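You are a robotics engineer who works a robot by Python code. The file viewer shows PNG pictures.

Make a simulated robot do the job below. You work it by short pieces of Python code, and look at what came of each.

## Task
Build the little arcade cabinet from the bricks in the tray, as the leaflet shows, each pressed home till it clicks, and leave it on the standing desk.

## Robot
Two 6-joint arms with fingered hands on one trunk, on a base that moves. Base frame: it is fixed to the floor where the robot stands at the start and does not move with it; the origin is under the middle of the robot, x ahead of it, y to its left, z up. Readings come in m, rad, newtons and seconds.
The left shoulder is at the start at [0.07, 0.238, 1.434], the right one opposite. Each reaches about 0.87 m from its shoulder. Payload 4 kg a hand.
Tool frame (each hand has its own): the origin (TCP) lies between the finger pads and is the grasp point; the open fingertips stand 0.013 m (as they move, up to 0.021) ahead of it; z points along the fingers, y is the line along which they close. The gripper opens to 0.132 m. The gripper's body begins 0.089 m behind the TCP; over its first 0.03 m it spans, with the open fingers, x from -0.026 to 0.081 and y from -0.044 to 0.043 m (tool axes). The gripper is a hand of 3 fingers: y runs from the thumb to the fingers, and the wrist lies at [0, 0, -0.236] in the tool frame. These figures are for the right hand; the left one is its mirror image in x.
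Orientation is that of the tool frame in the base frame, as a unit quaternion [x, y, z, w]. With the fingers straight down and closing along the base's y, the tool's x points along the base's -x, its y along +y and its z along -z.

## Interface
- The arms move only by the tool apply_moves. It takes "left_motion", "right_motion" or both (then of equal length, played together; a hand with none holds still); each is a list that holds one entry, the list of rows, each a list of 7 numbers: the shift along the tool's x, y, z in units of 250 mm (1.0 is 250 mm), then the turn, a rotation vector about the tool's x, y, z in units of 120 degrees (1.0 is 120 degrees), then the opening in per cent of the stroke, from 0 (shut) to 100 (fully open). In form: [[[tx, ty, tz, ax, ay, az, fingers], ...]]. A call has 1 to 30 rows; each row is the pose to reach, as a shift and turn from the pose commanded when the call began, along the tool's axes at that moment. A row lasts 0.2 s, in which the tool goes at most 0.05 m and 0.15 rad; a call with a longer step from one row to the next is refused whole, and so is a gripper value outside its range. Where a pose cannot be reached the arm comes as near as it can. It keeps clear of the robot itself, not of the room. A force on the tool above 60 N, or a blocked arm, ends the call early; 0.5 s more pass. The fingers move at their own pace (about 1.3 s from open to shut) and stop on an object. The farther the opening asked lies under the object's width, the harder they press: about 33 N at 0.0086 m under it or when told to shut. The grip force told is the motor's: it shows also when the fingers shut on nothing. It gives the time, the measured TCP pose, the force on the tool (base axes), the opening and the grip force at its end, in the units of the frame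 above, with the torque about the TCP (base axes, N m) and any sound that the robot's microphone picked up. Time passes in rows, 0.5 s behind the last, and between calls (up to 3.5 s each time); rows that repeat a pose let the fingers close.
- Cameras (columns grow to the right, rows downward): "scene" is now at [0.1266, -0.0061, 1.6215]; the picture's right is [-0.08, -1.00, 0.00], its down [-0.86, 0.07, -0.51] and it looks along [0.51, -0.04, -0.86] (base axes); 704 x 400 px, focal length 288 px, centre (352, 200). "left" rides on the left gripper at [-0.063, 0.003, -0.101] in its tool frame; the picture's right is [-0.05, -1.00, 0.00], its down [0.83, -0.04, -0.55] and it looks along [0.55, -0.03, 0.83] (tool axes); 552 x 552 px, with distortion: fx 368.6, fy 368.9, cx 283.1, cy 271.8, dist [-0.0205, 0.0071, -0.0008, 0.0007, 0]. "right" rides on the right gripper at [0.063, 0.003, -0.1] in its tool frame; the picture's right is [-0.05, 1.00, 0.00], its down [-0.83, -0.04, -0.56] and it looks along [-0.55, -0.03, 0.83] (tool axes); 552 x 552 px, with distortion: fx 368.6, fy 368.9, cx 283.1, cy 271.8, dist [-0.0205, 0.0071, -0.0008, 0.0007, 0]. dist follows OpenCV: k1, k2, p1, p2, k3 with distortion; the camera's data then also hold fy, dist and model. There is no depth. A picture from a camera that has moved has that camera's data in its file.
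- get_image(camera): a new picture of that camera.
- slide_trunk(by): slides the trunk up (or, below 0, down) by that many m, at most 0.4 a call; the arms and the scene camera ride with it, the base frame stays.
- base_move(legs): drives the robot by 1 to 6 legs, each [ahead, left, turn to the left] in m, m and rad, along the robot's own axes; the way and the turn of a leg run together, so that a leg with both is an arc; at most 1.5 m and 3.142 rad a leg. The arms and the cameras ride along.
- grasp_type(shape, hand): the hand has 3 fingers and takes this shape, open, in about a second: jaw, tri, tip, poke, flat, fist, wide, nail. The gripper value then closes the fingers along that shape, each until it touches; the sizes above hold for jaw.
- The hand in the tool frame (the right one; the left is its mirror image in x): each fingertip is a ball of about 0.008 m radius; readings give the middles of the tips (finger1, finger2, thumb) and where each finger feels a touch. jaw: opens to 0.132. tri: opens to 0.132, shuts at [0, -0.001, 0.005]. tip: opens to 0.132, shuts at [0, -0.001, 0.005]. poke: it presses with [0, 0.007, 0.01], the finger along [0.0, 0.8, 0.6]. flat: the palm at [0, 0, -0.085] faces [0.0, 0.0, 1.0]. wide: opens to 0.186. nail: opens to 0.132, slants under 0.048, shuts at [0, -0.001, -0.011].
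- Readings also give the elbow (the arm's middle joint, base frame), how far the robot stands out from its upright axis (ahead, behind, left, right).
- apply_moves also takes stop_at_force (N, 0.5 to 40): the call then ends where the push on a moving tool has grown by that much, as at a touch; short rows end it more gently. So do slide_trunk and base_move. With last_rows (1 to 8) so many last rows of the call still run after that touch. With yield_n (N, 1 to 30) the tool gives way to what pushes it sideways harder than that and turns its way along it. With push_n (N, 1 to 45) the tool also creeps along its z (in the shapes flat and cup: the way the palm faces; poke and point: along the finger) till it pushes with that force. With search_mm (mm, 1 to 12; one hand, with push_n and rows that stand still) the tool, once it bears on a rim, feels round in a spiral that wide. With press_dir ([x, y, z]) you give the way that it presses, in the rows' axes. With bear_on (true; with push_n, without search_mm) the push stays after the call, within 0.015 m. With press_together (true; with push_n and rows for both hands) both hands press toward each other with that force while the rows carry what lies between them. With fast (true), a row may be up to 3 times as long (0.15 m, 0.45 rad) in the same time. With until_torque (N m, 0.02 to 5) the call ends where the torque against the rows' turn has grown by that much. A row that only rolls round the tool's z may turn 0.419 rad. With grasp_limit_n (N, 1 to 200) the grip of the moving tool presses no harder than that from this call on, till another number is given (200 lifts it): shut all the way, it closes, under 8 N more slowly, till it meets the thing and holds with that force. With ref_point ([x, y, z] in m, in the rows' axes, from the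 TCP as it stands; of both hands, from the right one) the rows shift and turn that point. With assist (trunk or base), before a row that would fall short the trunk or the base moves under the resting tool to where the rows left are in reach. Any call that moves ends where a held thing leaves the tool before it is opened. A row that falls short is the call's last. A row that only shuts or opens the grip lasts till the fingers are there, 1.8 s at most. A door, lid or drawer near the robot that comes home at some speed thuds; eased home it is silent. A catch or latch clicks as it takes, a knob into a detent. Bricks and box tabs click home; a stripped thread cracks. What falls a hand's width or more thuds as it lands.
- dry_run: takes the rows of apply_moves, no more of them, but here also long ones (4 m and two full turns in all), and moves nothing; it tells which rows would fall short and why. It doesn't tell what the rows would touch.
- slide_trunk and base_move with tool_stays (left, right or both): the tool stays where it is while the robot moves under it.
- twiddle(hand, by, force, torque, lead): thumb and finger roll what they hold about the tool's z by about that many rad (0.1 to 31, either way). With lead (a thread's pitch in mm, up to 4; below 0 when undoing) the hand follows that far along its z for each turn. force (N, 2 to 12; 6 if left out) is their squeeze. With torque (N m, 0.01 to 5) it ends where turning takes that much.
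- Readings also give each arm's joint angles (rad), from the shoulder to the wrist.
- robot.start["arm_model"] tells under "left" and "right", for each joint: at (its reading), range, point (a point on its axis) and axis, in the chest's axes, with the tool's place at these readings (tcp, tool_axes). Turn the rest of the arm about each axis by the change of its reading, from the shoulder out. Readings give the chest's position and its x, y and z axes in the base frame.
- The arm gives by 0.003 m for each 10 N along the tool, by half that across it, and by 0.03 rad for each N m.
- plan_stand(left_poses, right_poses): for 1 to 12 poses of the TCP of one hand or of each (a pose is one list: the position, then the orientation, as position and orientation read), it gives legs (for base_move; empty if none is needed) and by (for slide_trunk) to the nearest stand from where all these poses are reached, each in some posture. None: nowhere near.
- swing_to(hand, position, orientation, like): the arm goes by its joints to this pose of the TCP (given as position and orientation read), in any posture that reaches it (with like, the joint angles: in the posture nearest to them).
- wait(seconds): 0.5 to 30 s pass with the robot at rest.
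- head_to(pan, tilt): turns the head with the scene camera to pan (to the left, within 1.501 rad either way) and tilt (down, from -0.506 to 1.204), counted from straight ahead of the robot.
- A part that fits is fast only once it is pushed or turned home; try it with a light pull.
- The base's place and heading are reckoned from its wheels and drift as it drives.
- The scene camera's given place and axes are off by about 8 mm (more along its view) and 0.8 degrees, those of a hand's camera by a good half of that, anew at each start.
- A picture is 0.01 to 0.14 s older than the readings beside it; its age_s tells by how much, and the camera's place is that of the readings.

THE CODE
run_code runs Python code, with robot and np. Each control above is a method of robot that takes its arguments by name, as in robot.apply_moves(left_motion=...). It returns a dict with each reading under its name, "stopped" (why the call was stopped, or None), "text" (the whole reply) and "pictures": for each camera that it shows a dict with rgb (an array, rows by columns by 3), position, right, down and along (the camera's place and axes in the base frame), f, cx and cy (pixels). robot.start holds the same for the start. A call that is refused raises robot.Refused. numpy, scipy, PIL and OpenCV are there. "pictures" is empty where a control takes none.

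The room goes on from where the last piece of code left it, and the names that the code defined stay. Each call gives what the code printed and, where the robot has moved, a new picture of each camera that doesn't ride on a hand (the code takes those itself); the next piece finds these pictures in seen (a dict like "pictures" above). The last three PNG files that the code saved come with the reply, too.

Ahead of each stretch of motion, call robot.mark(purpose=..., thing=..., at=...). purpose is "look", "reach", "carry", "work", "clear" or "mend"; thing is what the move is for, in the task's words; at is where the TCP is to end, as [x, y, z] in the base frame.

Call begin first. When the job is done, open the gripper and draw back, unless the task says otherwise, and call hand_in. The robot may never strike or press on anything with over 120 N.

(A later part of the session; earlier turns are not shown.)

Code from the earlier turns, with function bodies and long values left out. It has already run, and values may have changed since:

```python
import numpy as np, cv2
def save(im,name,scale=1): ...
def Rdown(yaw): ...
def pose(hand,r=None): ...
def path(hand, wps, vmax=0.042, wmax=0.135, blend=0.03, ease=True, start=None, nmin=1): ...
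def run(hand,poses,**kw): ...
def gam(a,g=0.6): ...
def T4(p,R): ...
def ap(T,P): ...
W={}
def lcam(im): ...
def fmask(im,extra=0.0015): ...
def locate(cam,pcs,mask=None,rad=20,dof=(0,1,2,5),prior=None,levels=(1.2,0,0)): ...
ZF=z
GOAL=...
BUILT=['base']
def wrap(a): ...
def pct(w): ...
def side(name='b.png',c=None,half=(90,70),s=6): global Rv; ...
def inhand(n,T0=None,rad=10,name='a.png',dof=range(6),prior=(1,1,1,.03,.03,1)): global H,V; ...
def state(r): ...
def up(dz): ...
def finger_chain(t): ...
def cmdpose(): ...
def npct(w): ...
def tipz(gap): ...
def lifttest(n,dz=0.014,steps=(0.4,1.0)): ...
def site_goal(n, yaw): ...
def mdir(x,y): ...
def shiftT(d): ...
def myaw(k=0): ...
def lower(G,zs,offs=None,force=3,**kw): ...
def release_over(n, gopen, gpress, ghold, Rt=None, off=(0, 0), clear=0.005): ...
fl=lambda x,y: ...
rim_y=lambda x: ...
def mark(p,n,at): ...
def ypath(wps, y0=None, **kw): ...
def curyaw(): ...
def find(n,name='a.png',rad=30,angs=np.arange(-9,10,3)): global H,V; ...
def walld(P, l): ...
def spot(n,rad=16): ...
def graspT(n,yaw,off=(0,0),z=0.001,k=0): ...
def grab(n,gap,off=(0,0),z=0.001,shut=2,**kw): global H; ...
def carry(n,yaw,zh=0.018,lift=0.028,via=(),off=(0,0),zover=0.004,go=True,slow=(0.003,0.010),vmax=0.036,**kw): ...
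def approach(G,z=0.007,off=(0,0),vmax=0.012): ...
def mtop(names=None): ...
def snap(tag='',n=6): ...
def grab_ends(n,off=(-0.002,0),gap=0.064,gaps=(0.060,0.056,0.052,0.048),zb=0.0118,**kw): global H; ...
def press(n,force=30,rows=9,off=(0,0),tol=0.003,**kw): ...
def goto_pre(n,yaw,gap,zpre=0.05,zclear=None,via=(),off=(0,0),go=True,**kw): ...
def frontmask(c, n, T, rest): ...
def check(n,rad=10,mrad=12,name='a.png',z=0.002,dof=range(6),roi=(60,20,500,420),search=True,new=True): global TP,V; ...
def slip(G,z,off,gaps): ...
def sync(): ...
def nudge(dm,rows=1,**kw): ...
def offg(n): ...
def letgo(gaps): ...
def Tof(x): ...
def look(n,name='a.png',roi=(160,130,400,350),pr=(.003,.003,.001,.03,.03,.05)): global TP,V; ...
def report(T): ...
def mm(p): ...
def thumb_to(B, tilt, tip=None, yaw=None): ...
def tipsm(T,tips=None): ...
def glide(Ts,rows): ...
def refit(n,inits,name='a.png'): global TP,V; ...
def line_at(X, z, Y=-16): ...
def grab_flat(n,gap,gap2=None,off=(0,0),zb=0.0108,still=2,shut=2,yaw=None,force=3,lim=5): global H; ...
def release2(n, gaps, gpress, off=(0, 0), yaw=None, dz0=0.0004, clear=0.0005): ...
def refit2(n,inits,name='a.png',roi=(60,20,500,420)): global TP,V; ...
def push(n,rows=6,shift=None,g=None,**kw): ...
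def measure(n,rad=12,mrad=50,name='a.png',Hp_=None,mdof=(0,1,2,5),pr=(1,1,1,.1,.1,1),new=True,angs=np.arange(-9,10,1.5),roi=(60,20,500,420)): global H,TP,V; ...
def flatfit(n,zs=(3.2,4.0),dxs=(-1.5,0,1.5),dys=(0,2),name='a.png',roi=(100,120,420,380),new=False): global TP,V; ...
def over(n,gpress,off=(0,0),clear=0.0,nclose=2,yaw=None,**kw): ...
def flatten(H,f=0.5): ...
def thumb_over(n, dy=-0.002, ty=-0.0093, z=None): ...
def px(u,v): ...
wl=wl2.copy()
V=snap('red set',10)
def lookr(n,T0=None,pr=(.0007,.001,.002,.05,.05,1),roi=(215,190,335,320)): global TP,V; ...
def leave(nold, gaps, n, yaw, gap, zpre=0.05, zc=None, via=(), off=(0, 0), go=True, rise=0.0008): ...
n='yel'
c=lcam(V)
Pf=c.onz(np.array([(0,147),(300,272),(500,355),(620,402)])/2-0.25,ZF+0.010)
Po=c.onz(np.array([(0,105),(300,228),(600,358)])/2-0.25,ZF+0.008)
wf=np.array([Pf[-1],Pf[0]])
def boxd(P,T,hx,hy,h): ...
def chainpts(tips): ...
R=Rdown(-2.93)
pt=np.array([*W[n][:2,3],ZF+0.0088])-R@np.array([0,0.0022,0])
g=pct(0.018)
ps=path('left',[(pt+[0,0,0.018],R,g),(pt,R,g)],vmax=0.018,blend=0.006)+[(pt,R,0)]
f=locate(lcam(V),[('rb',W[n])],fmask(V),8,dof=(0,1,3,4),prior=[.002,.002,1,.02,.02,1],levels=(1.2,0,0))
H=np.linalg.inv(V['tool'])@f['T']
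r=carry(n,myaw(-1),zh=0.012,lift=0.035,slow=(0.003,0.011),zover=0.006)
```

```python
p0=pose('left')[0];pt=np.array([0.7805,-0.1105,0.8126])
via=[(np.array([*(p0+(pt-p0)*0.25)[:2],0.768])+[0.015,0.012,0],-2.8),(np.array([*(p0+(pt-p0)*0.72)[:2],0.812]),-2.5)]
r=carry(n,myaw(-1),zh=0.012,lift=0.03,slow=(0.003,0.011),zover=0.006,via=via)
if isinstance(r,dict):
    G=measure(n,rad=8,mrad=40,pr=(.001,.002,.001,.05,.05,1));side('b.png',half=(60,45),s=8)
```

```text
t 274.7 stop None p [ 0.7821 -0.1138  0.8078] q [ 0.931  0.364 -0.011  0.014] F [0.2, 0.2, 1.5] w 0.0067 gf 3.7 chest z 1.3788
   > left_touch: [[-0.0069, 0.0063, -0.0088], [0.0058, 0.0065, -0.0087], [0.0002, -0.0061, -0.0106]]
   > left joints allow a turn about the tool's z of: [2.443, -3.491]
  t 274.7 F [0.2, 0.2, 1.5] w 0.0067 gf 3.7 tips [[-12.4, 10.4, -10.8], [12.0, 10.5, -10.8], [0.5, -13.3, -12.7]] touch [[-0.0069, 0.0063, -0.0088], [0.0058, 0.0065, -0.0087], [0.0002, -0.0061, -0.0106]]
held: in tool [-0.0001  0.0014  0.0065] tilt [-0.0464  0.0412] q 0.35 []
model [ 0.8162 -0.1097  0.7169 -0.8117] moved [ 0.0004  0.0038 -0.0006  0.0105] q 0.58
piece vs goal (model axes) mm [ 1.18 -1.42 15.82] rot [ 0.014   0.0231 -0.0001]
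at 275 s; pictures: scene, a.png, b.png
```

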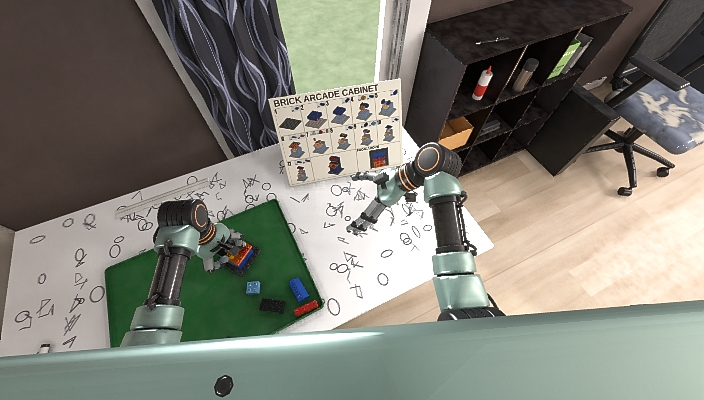

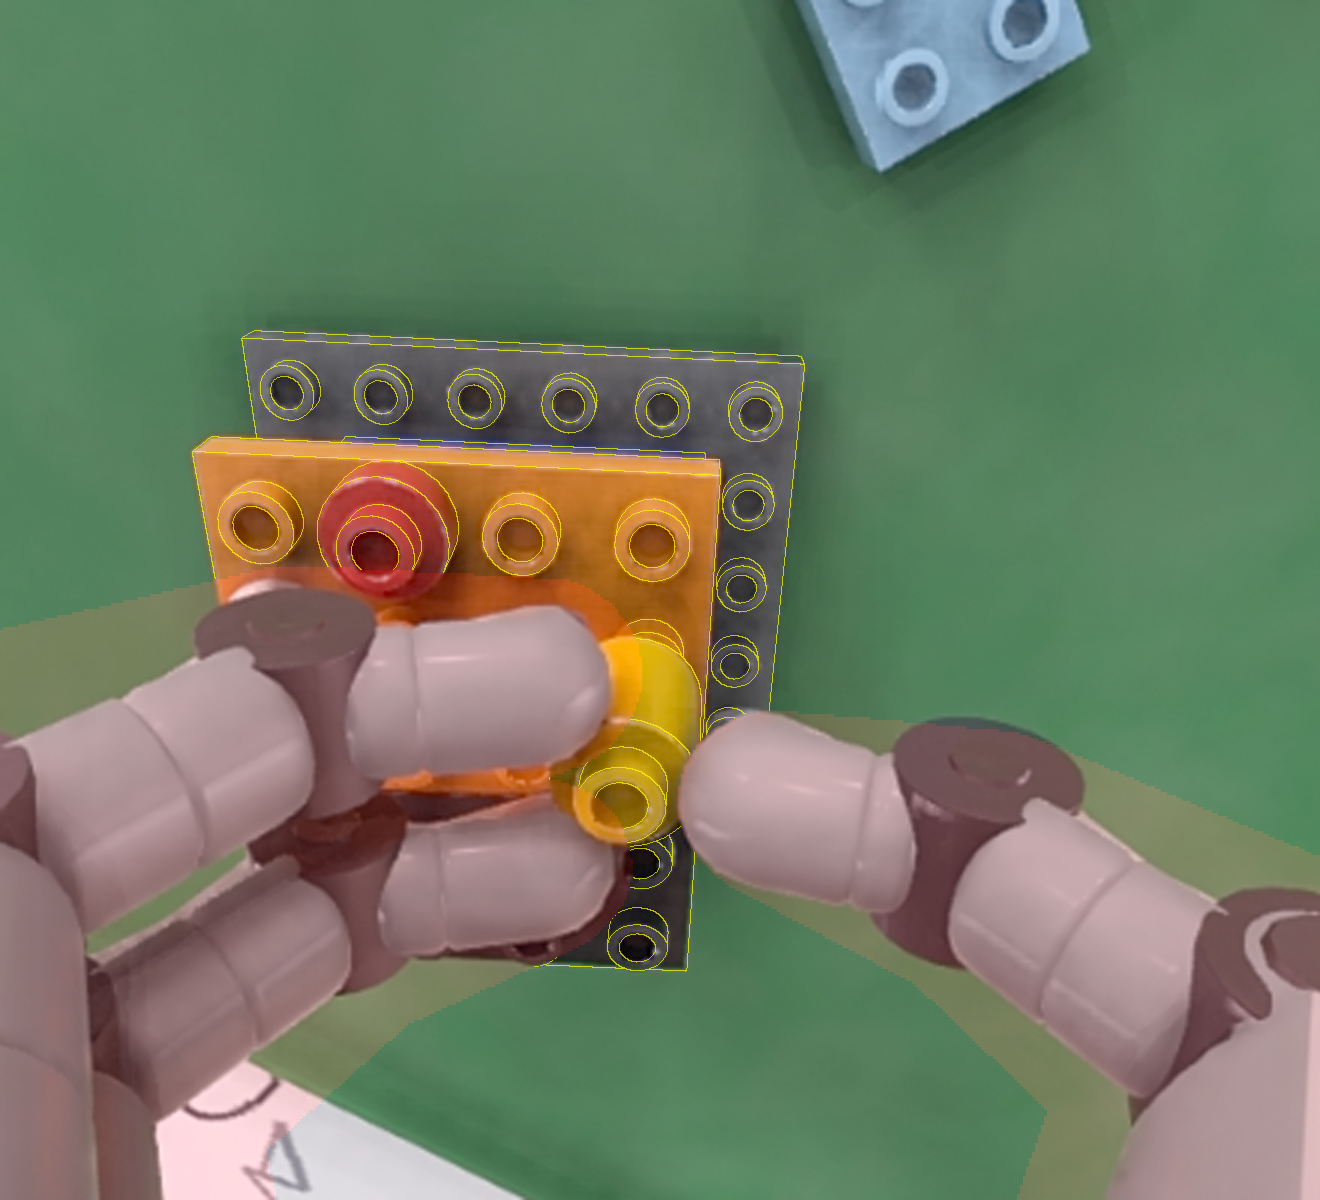

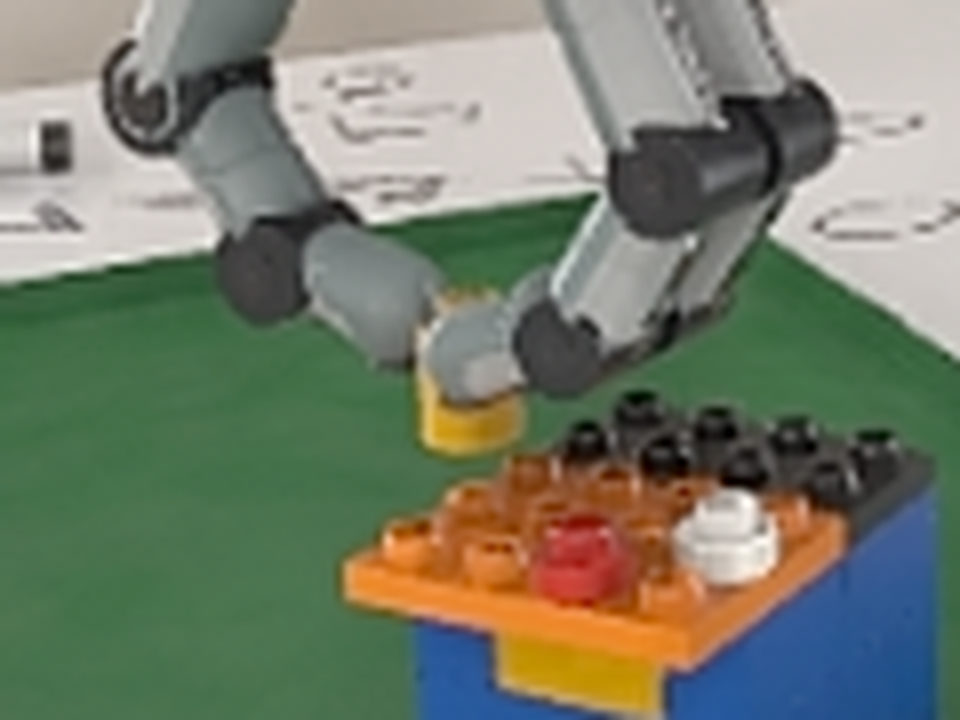

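```python
H=flatten(H,0.3);G=site_goal(n,myaw(-1));mark('carry',n,(G@np.linalg.inv(H))[:3,3])
r=lower(G,[0.011,0.007,0.005,0.0036,0.0024],force=2)
TP=T4(*pose('left'))@H;Gm=GOAL[n]
G=measure(n,rad=6,mrad=0,pr=(.001,.002,.001,.05,.05,1),roi=(140,110,400,340));print(tipsm(V['tool']));side('b.png',half=(60,45),s=8)
```

```text
t 276.4 stop stopped in row 5 (left hand): the force on the tool changed by as much as was asked; the commanded pose now lies on the row's line, as far along as the tool got p [ 0.7809 -0.1111  0.7959] q [ 0.928  0.373 -0.009  0.016] F [0.5, -0.3, -0.1] w 0.0071 gf 3.7 chest z 1.3787
   > left_touch: [[-0.0078, 0.0064, -0.0066], [0.0056, 0.0043, -0.0071], [0.0004, -0.0063, -0.0123]]
   > left joints allow a turn about the tool's z of: [2.443, -3.491]
   > stopped in row 5 (left hand): the force on the tool changed by as much as was asked; the commanded pose now lies on the row's line, as far along as the tool got
  t 276.4 F [0.5, -0.3, -0.1] w 0.0071 gf 3.7 tips [[-12.4, 10.4, -10.8], [12.0, 10.5, -10.8], [0.5, -13.3, -12.7]] touch [[-0.0078, 0.0064, -0.0066], [0.0056, 0.0043, -0.0071], [0.0004, -0.0063, -0.0123]]
held: in tool [-0.0003  0.0015  0.006 ] tilt [-0.0395  0.0344] q 0.45 ['red']
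model [ 0.8149 -0.1109  0.7162 -0.8137] moved [-0.0014 -0.0012 -0.0007 -0.0021] q 0.59
piece vs goal (model axes) mm [-0.12  0.02  3.63] rot [ 0.0063  0.0103 -0.    ]
[[-15.5, -35.5, 21.1], [-15.6, -11.1, 20.3], [-39.3, -22.7, 22.0]]
at 276 s; pictures: scene, a.png, b.png
```

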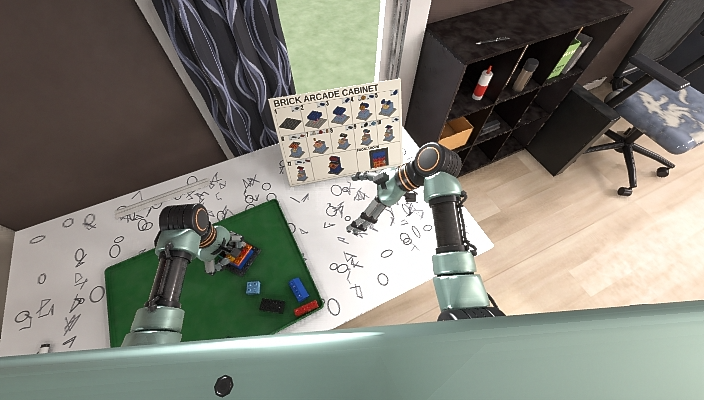

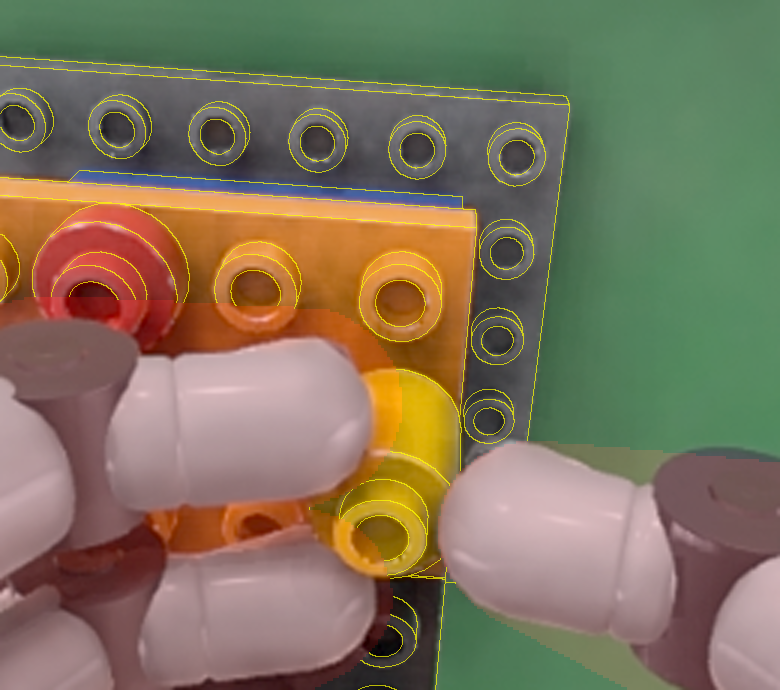

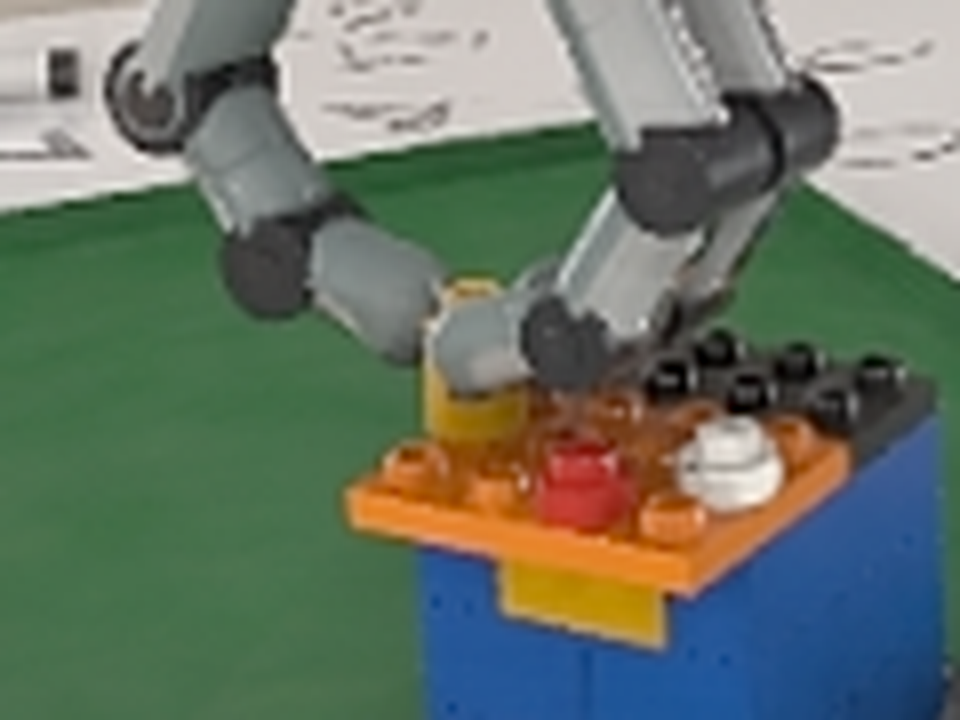

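```python
mark('work',n,pose('left')[0]-[0,0,0.004])
r=push(9,rows=6,grasp_limit_n=7);print('click' in r['text'])
G=measure(n,rad=6,mrad=10,angs=np.array([0]),pr=(.001,.002,.002,.05,.05,1),roi=(140,110,400,340));print(tipsm(V['tool']));side('b.png',half=(60,45),s=8)
```

```text
t 277.8 stop None p [ 0.7812 -0.1108  0.7917] q [ 0.928  0.372 -0.008  0.018] F [-1.2, -0.6, 8.9] w 0.0074 gf 7.0 chest z 1.3801
   > left_mean force: [-0.08, -0.06, 5.05]
   > left_touch: [[-0.0066, 0.0052, -0.0063], [0.0075, 0.004, -0.0055], [-0.0001, -0.0064, -0.0117]]
   > right_mean force: [-0.02, -0.13, 0.1]
   > left joints allow a turn about the tool's z of: [2.443, -3.491]
   > heard: click
   tips [[-0.012, 0.0105, -0.0116], [0.0121, 0.0091, -0.0105], [0.0005, -0.0133, -0.0127]]
  t 277.8 F [-1.2, -0.6, 8.9] w 0.0074 gf 7.0 tips [[-12.0, 10.5, -11.6], [12.1, 9.1, -10.5], [0.5, -13.3, -12.7]] touch [[-0.0066, 0.0052, -0.0063], [0.0075, 0.004, -0.0055], [-0.0001, -0.0064, -0.0117]]
True
held: in tool [0.0006 0.0008 0.0063] tilt [-0.0358  0.0472] q 0.38 ['red']
model [ 0.8145 -0.1104  0.7175 -0.8126] moved [-0.0004  0.0005  0.0013  0.0012] q 0.6
piece vs goal (model axes) mm [-0.35  0.9  -0.65] rot [ 0.0057  0.0202 -0.    ]
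[[-15.1, -35.1, 17.9], [-16.6, -11.0, 16.0], [-39.0, -22.7, 18.0]]
at 278 s; pictures: scene, a.png, b.png
```

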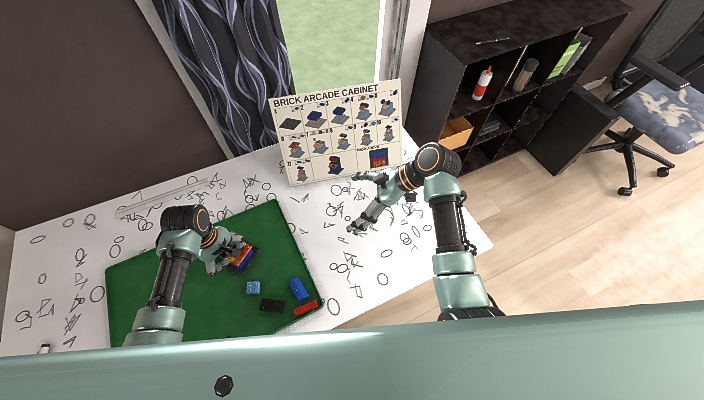

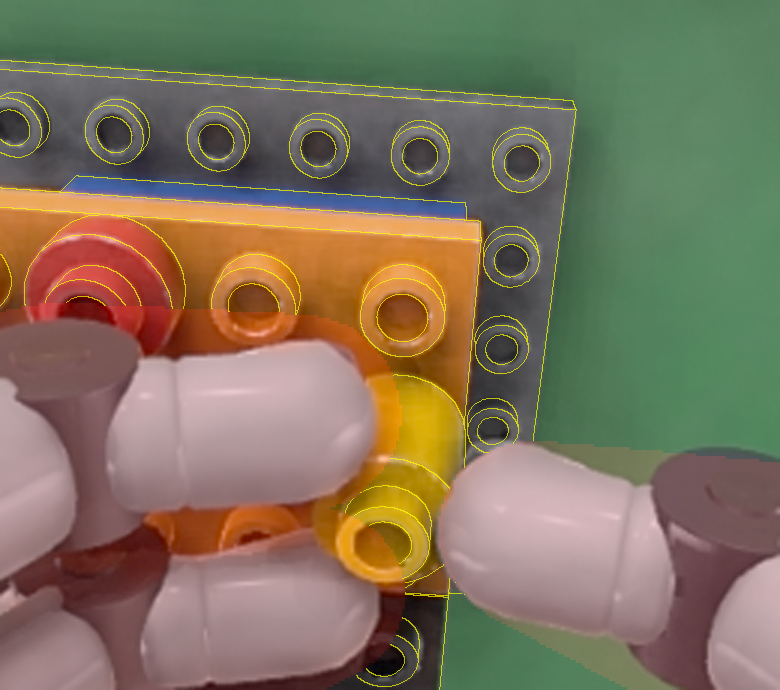

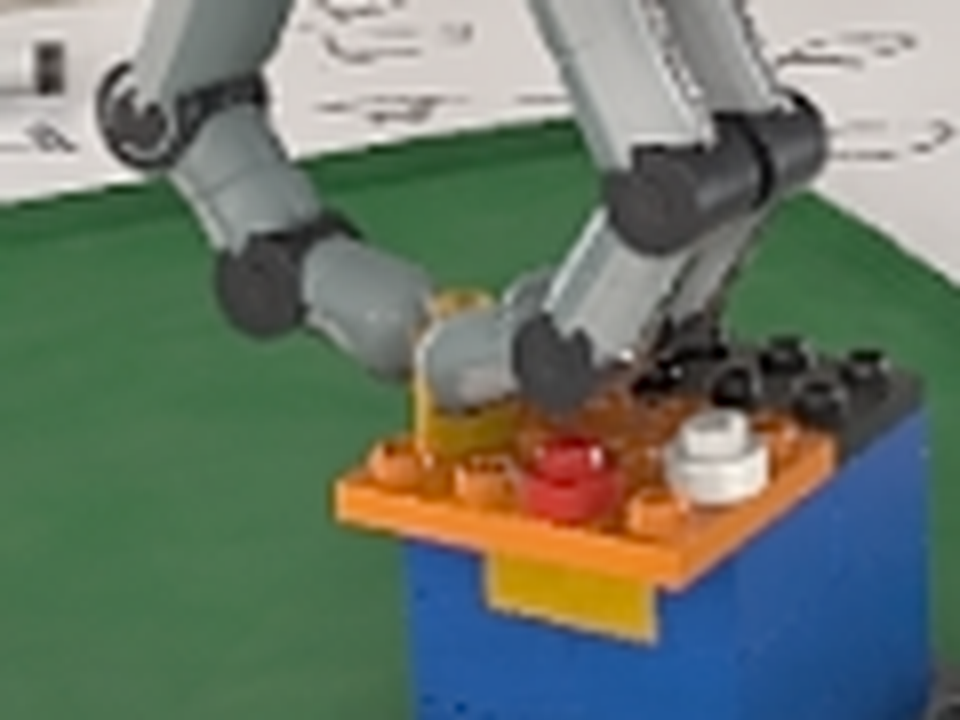

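```python
BUILT.append('yel');n='k24'
r=leave('yel',(0.012,0.018),n,-2.036,0.044,zpre=0.05)
if isinstance(r,dict):
    find(n)
    for k in ('lb22','b14','r14','k12a'):
        try: spot(k)
        except Exception as e: print(k,'not in view')
    save(gam(V['rgb'],0.8),'b.png',2)
```

```text
commanded - measured [ 0.0007 -0.0022 -0.0051]
t 281.4 stop None p [ 0.635  -0.1799  0.7678] q [ 0.851  0.524  0.    -0.001] F [0.2, 0.6, 0.2] w 0.0405 gf 0.0 chest z 1.3782
   > left joints allow a turn about the tool's z of: [2.793, -3.142]
  t 281.4 F [0.2, 0.6, 0.2] w 0.0405 gf 0.0 tips [[-12.0, 30.4, -10.4], [12.1, 30.2, -10.4], [0.1, -31.0, -11.8]] touch None
k24 [ 0.6346 -0.1787  0.7174 -2.0363] was [ 0.6341 -0.1807  0.7167 -2.0361] q 0.56 sig [0.     0.     0.0001 0.0007]
lb22 [ 0.7029 -0.1362  0.7167 -1.8328] [ 0.0005  0.0021  0.     -0.0018] 0.86
b14 [ 0.6544 -0.2588  0.7167 -2.9012] [ 0.0026 -0.0006  0.      0.0067] 0.6
r14 [ 0.5967 -0.2655  0.7167 -1.495 ] [ 0.0026 -0.0008  0.      0.0006] 0.82
k12a [ 0.5799 -0.0527  0.7167 -2.7106] [ 0.0007  0.0025  0.     -0.0153] 0.83
at 281 s; pictures: scene, a.png, b.png
```

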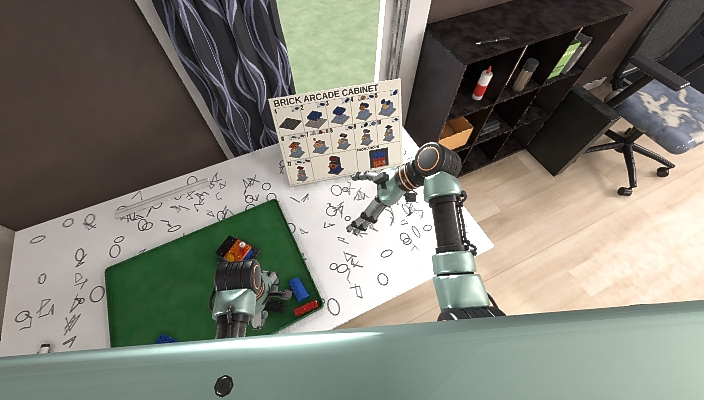

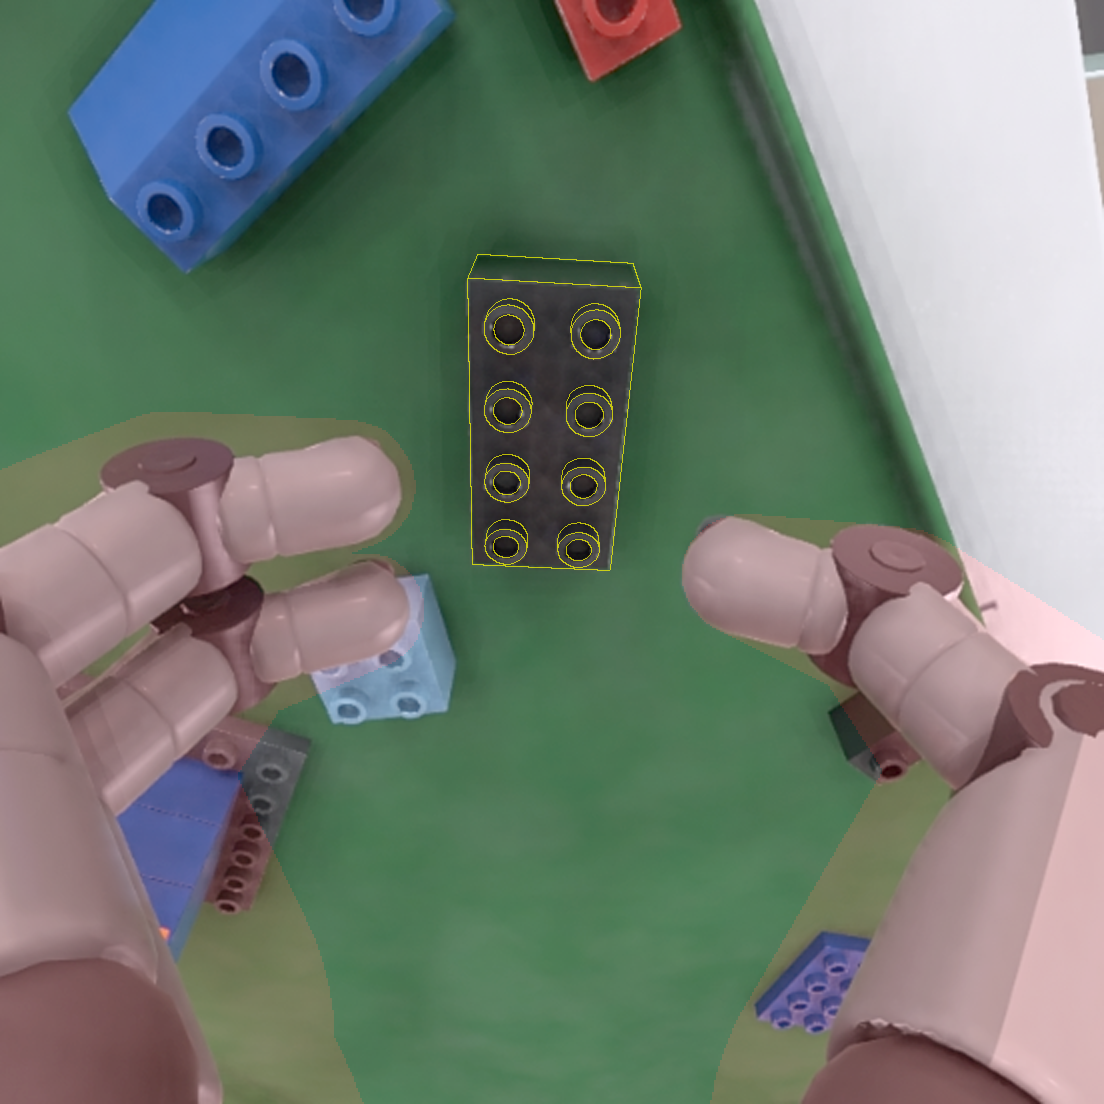

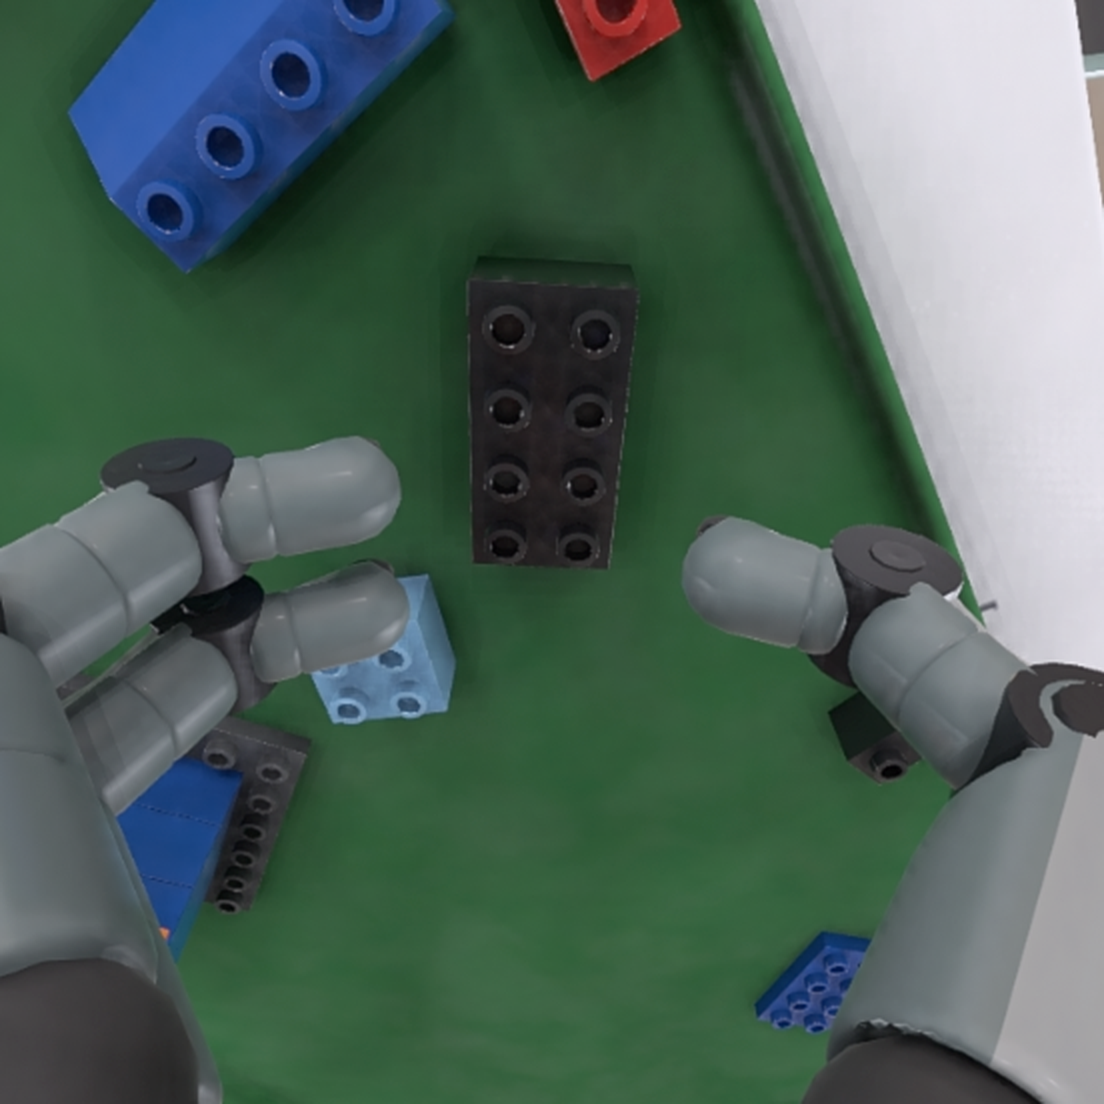

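```python
r=grab(n,0.044,z=0.0018,shut=1)
T=inhand(n)
```

```text
t 283.8 stop None p [ 0.6368 -0.183   0.7168] q [ 0.851  0.524  0.    -0.001] F [-0.5, -0.5, 0.8] w 0.0294 gf 4.8 chest z 1.3782
   > left_touch: [[-0.0122, 0.0151, -0.0116], [0.0113, 0.0153, -0.0109], [-0.0006, -0.0171, -0.0116]]
   > left joints allow a turn about the tool's z of: [2.793, -3.142]
  t 283.8 F [-0.5, -0.5, 0.8] w 0.0294 gf 4.8 tips [[-11.7, 21.4, -9.9], [12.0, 22.6, -11.5], [0.1, -24.1, -12.1]] touch [[-0.0122, 0.0151, -0.0116], [0.0113, 0.0153, -0.0109], [-0.0006, -0.0171, -0.0116]]
in tool [ 0.0012 -0.0003  0.0011] tilt [-0.005   0.0059] yaw 0.0142 world [ 0.6355 -0.1805  0.7167 -2.023 ] q 0.51
at 284 s; pictures: scene, a.png
```

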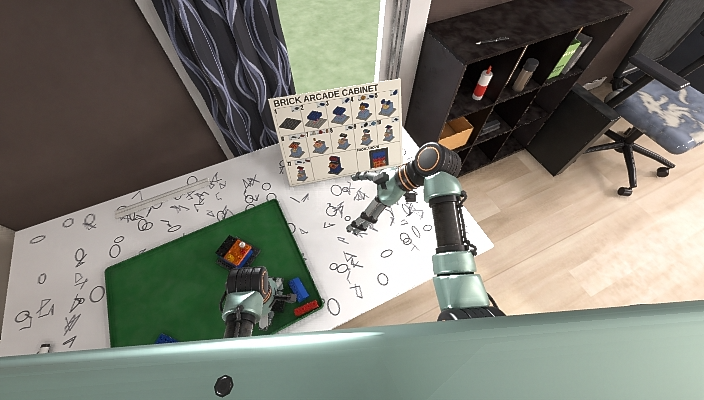

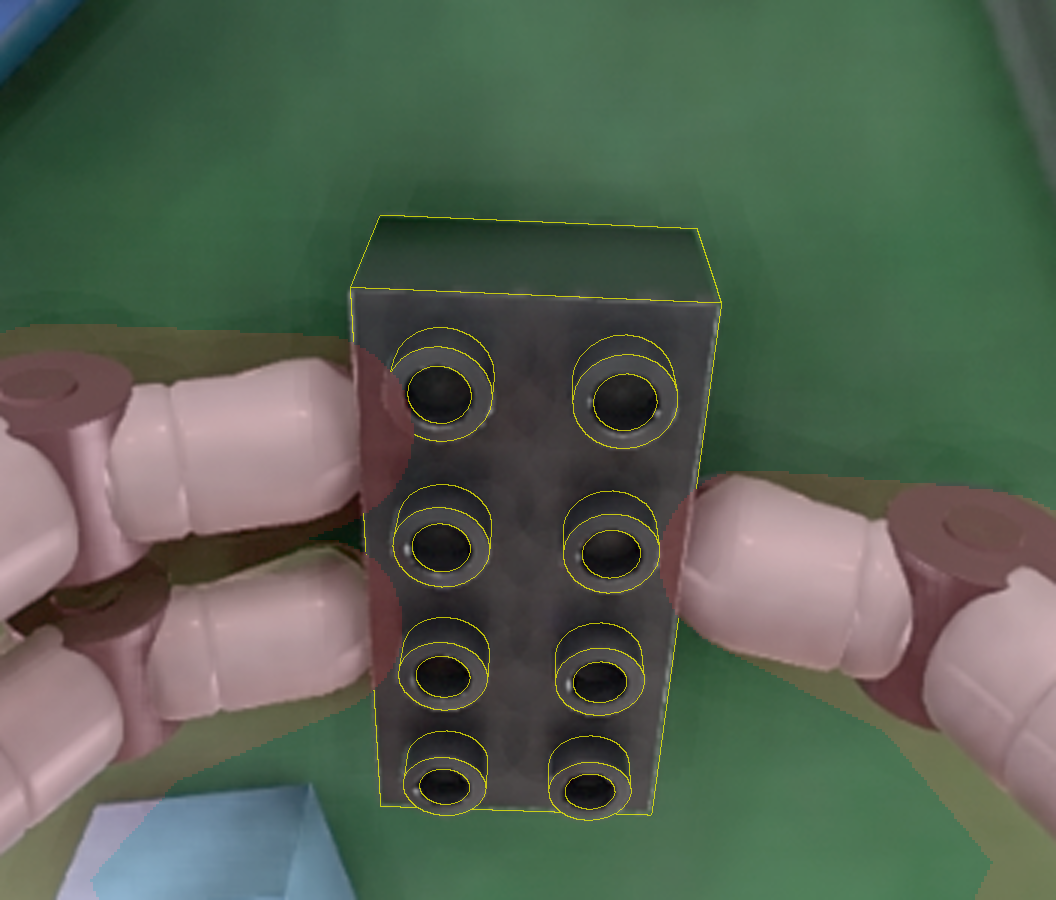

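```python
r=carry(n,myaw(0),zh=0.014,lift=0.035,zover=0.019)
if isinstance(r,dict):
    G=measure(n,rad=8,mrad=40);side('b.png',half=(60,45),s=8)
```

```text
t 287.2 stop None p [ 0.8269 -0.0991  0.803 ] q [0.402 0.916 0.    0.008] F [0.0, -0.4, -0.5] w 0.0282 gf 5.1 chest z 1.3787
   > left_touch: [[-0.0112, 0.0155, -0.0109], [0.0106, 0.0145, -0.0115], [0.0003, -0.0169, -0.0124]]
   > left joints allow a turn about the tool's z of: [3.84, -1.92]
  t 287.2 F [0.0, -0.4, -0.5] w 0.0282 gf 5.1 tips [[-11.7, 21.4, -9.9], [11.7, 21.1, -11.6], [0.1, -24.1, -12.1]] touch [[-0.0112, 0.0155, -0.0109], [0.0106, 0.0145, -0.0115], [0.0003, -0.0169, -0.0124]]
held: in tool [0.0007 0.0002 0.0009] tilt [ 0.0041 -0.0112] q 0.48 []
model [ 0.8136 -0.1112  0.7161 -0.8285] moved [-0.0009 -0.0008 -0.0014 -0.0159] q 0.56
piece vs goal (model axes) mm [-1.24  0.14 14.92] rot [ 0.0209 -0.0228  0.0083]
at 287 s; pictures: scene, a.png, b.png
```

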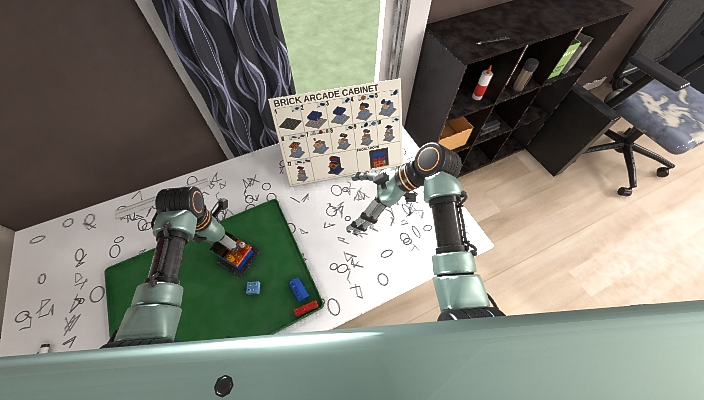

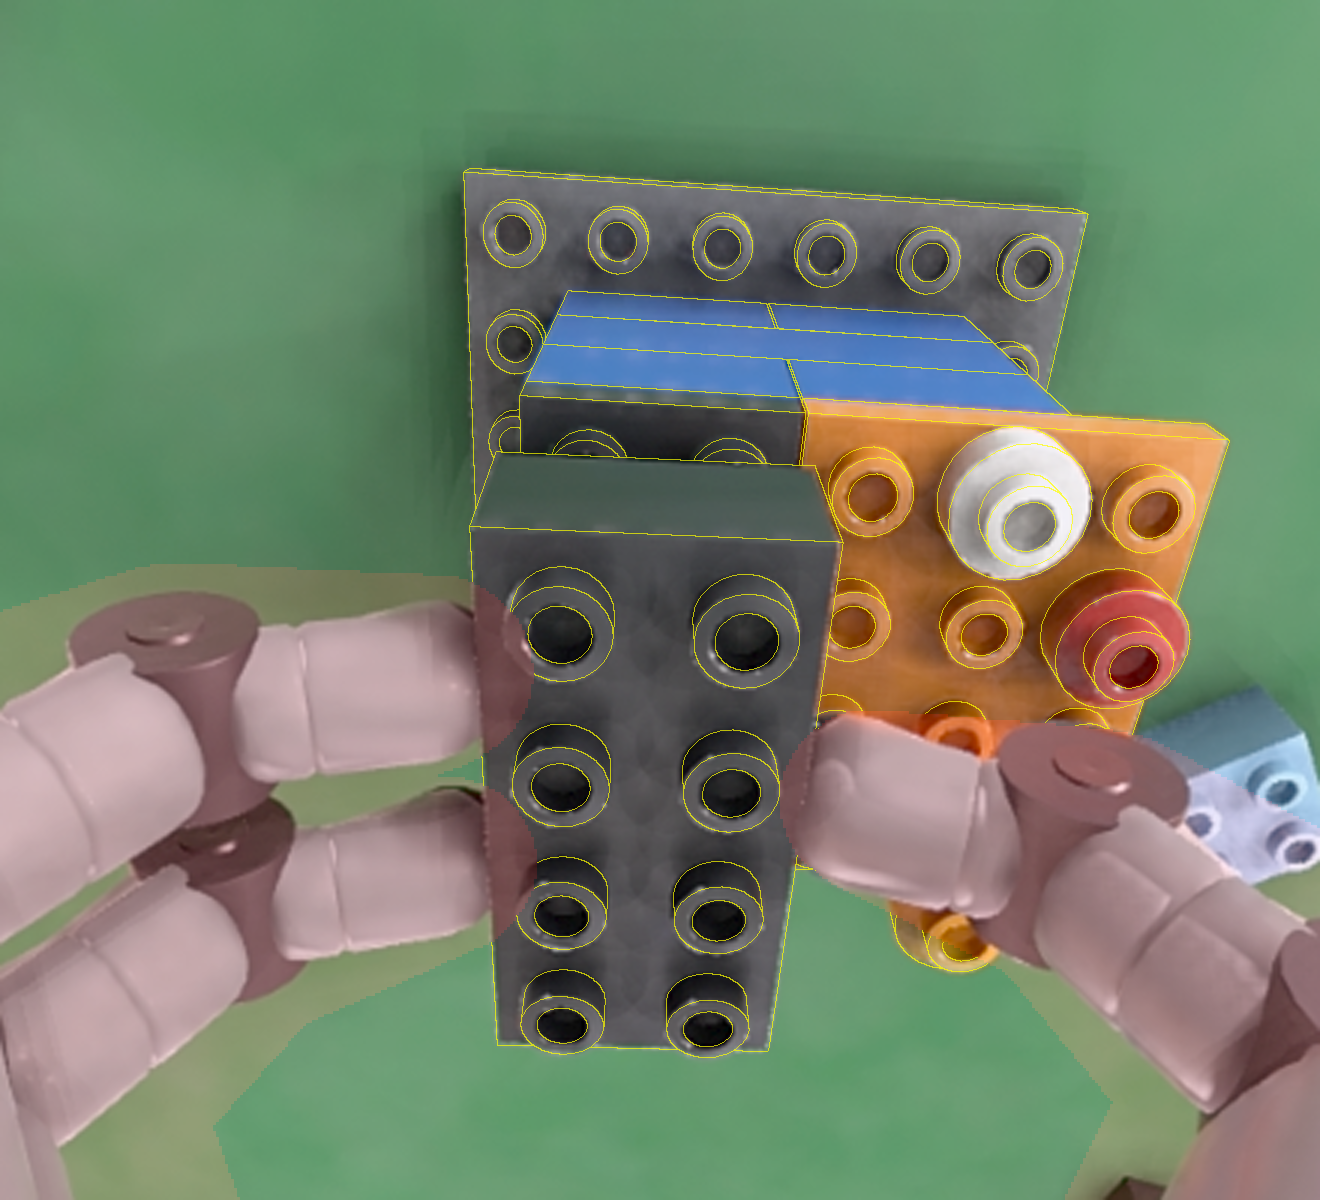

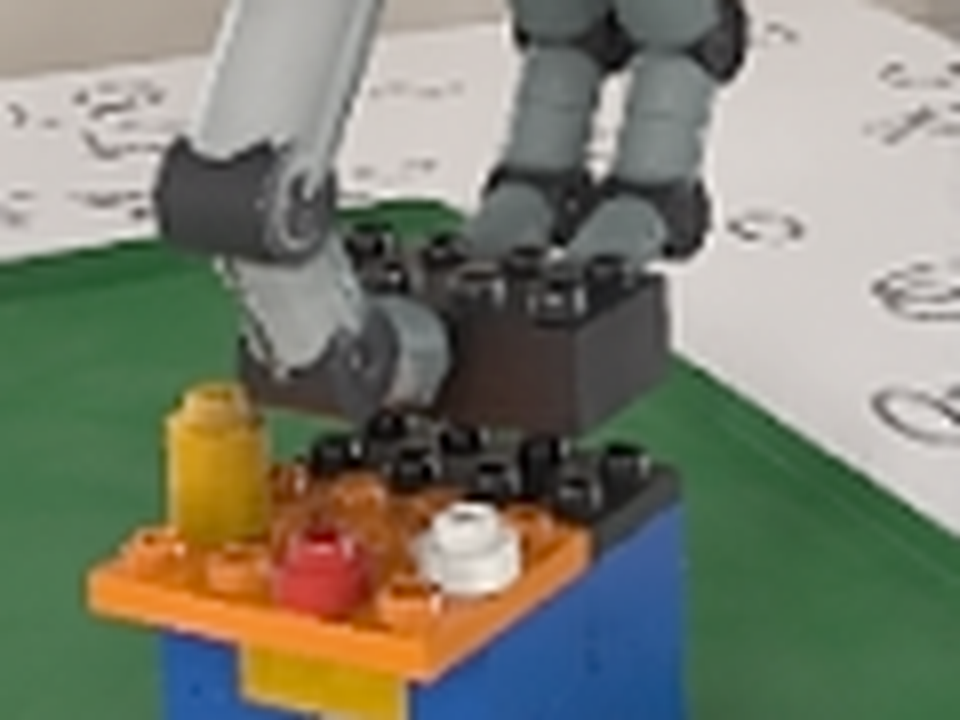

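```python
r=lower(G,[0.010,0.0065,0.0048,0.0035,0.0024],force=2.5)
Gm=GOAL[n]
G=measure(n,rad=6,mrad=0);print(tipsm(V['tool']));side('b.png',half=(60,45),s=8)
```

```text
t 288.5 stop None p [ 0.8275 -0.1009  0.7901] q [ 0.406  0.914 -0.005 -0.007] F [-0.7, -0.8, 2.3] w 0.0283 gf 4.7 chest z 1.3787
   > left_touch: [[-0.0121, 0.0145, -0.0107], [0.0105, 0.015, -0.0112], [0.0002, -0.0168, -0.0121]]
   > left joints allow a turn about the tool's z of: [3.84, -1.92]
  t 288.5 F [-0.7, -0.8, 2.3] w 0.0283 gf 4.7 tips [[-11.7, 21.4, -9.9], [11.7, 21.1, -11.6], [0.1, -24.1, -12.1]] touch [[-0.0121, 0.0145, -0.0107], [0.0105, 0.015, -0.0112], [0.0002, -0.0168, -0.0121]]
held: in tool [-0.0005  0.     -0.0005] tilt [ 0.0233 -0.0075] q 0.48 []
model [ 0.8141 -0.1128  0.7169 -0.8306] moved [ 0.0005 -0.0015  0.0008 -0.0021] q 0.54
piece vs goal (model axes) mm [1.46 0.3  4.84] rot [-0.0083 -0.0149  0.0018]
[[12.9, 37.8, 13.8], [-10.5, 37.6, 15.7], [0.8, -7.6, 16.9]]
at 289 s; pictures: scene, a.png, b.png
```

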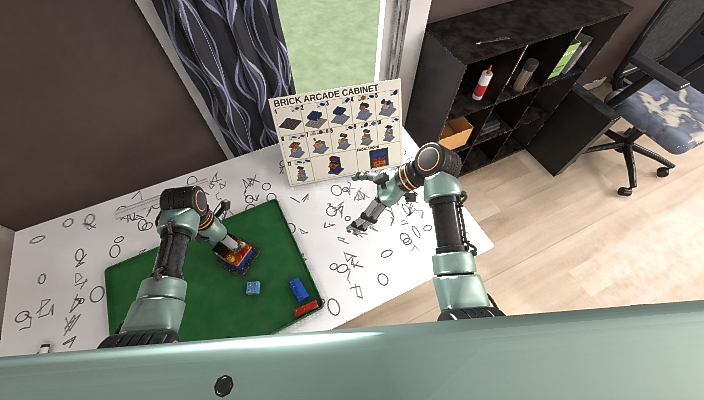

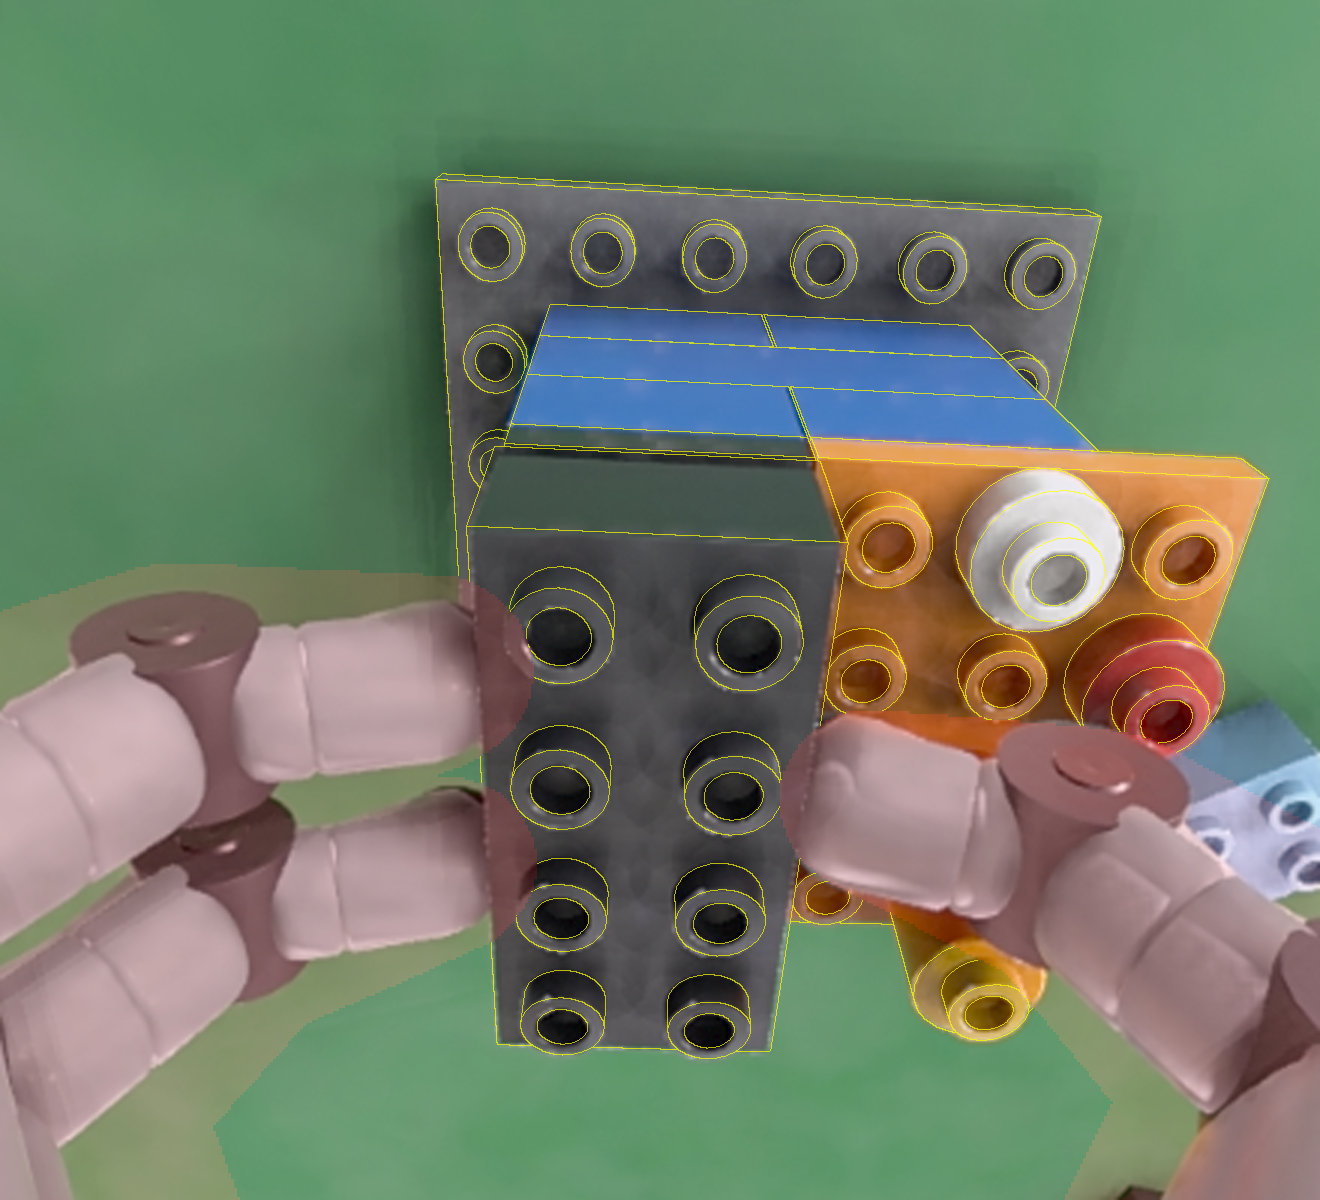

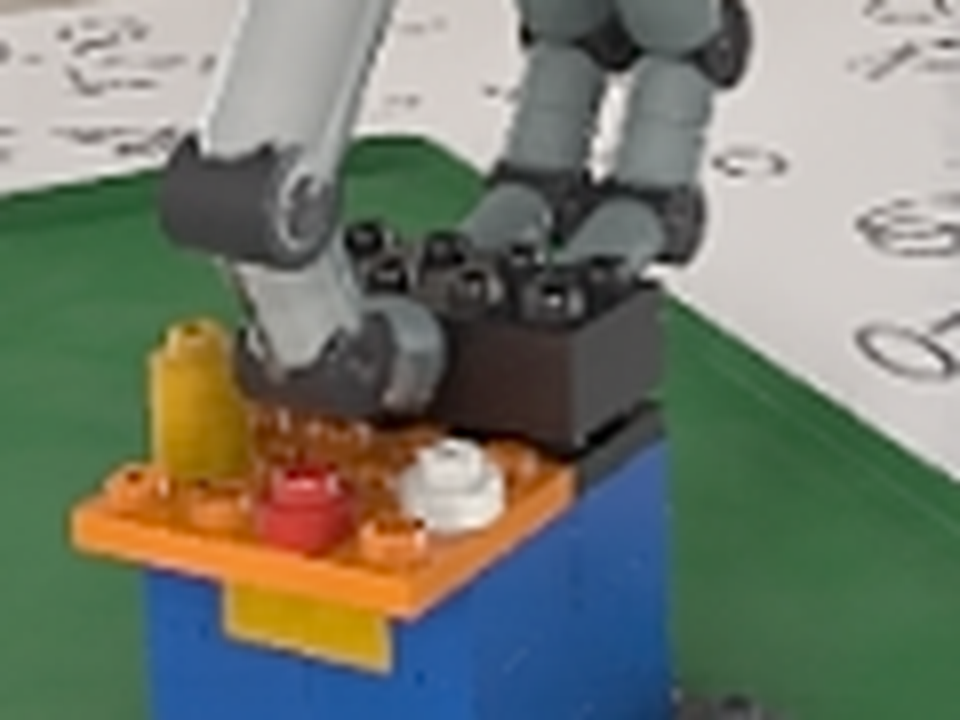

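```python
TP=up(.003)@G
mark('work',n,(G[:3,3]+[0,0,0.018]))
r=release_over(n,.044,.009,.028)
e=check(n,z=0.003,rad=0);side('b.png',half=(60,45),s=8);print(tipsm(V['tool']))
```

```text
t 291.4 stop None p [ 0.8277 -0.1004  0.8151] q [ 0.402  0.916  0.    -0.002] F [-0.7, -0.1, -0.1] w 0.0128 gf 3.3 chest z 1.3787
   > left joints allow a turn about the tool's z of: [3.84, -1.92]
  t 291.4 F [-0.7, -0.1, -0.1] w 0.0128 gf 3.3 tips [[-11.7, 12.9, -11.2], [11.6, 13.5, -10.0], [-0.1, -15.9, -12.0]] touch None
model [ 0.8139 -0.1117  0.716  -0.8321] q 0.63 | off goal (model axes) mm [0.85 0.72 4.54] rot [ 0.0158 -0.0126 -0.001 ] q 0.38 []
[[11.7, 29.1, 39.8], [-11.6, 29.7, 38.7], [0.2, 0.3, 40.7]]
at 291 s; pictures: scene, a.png, b.png
```

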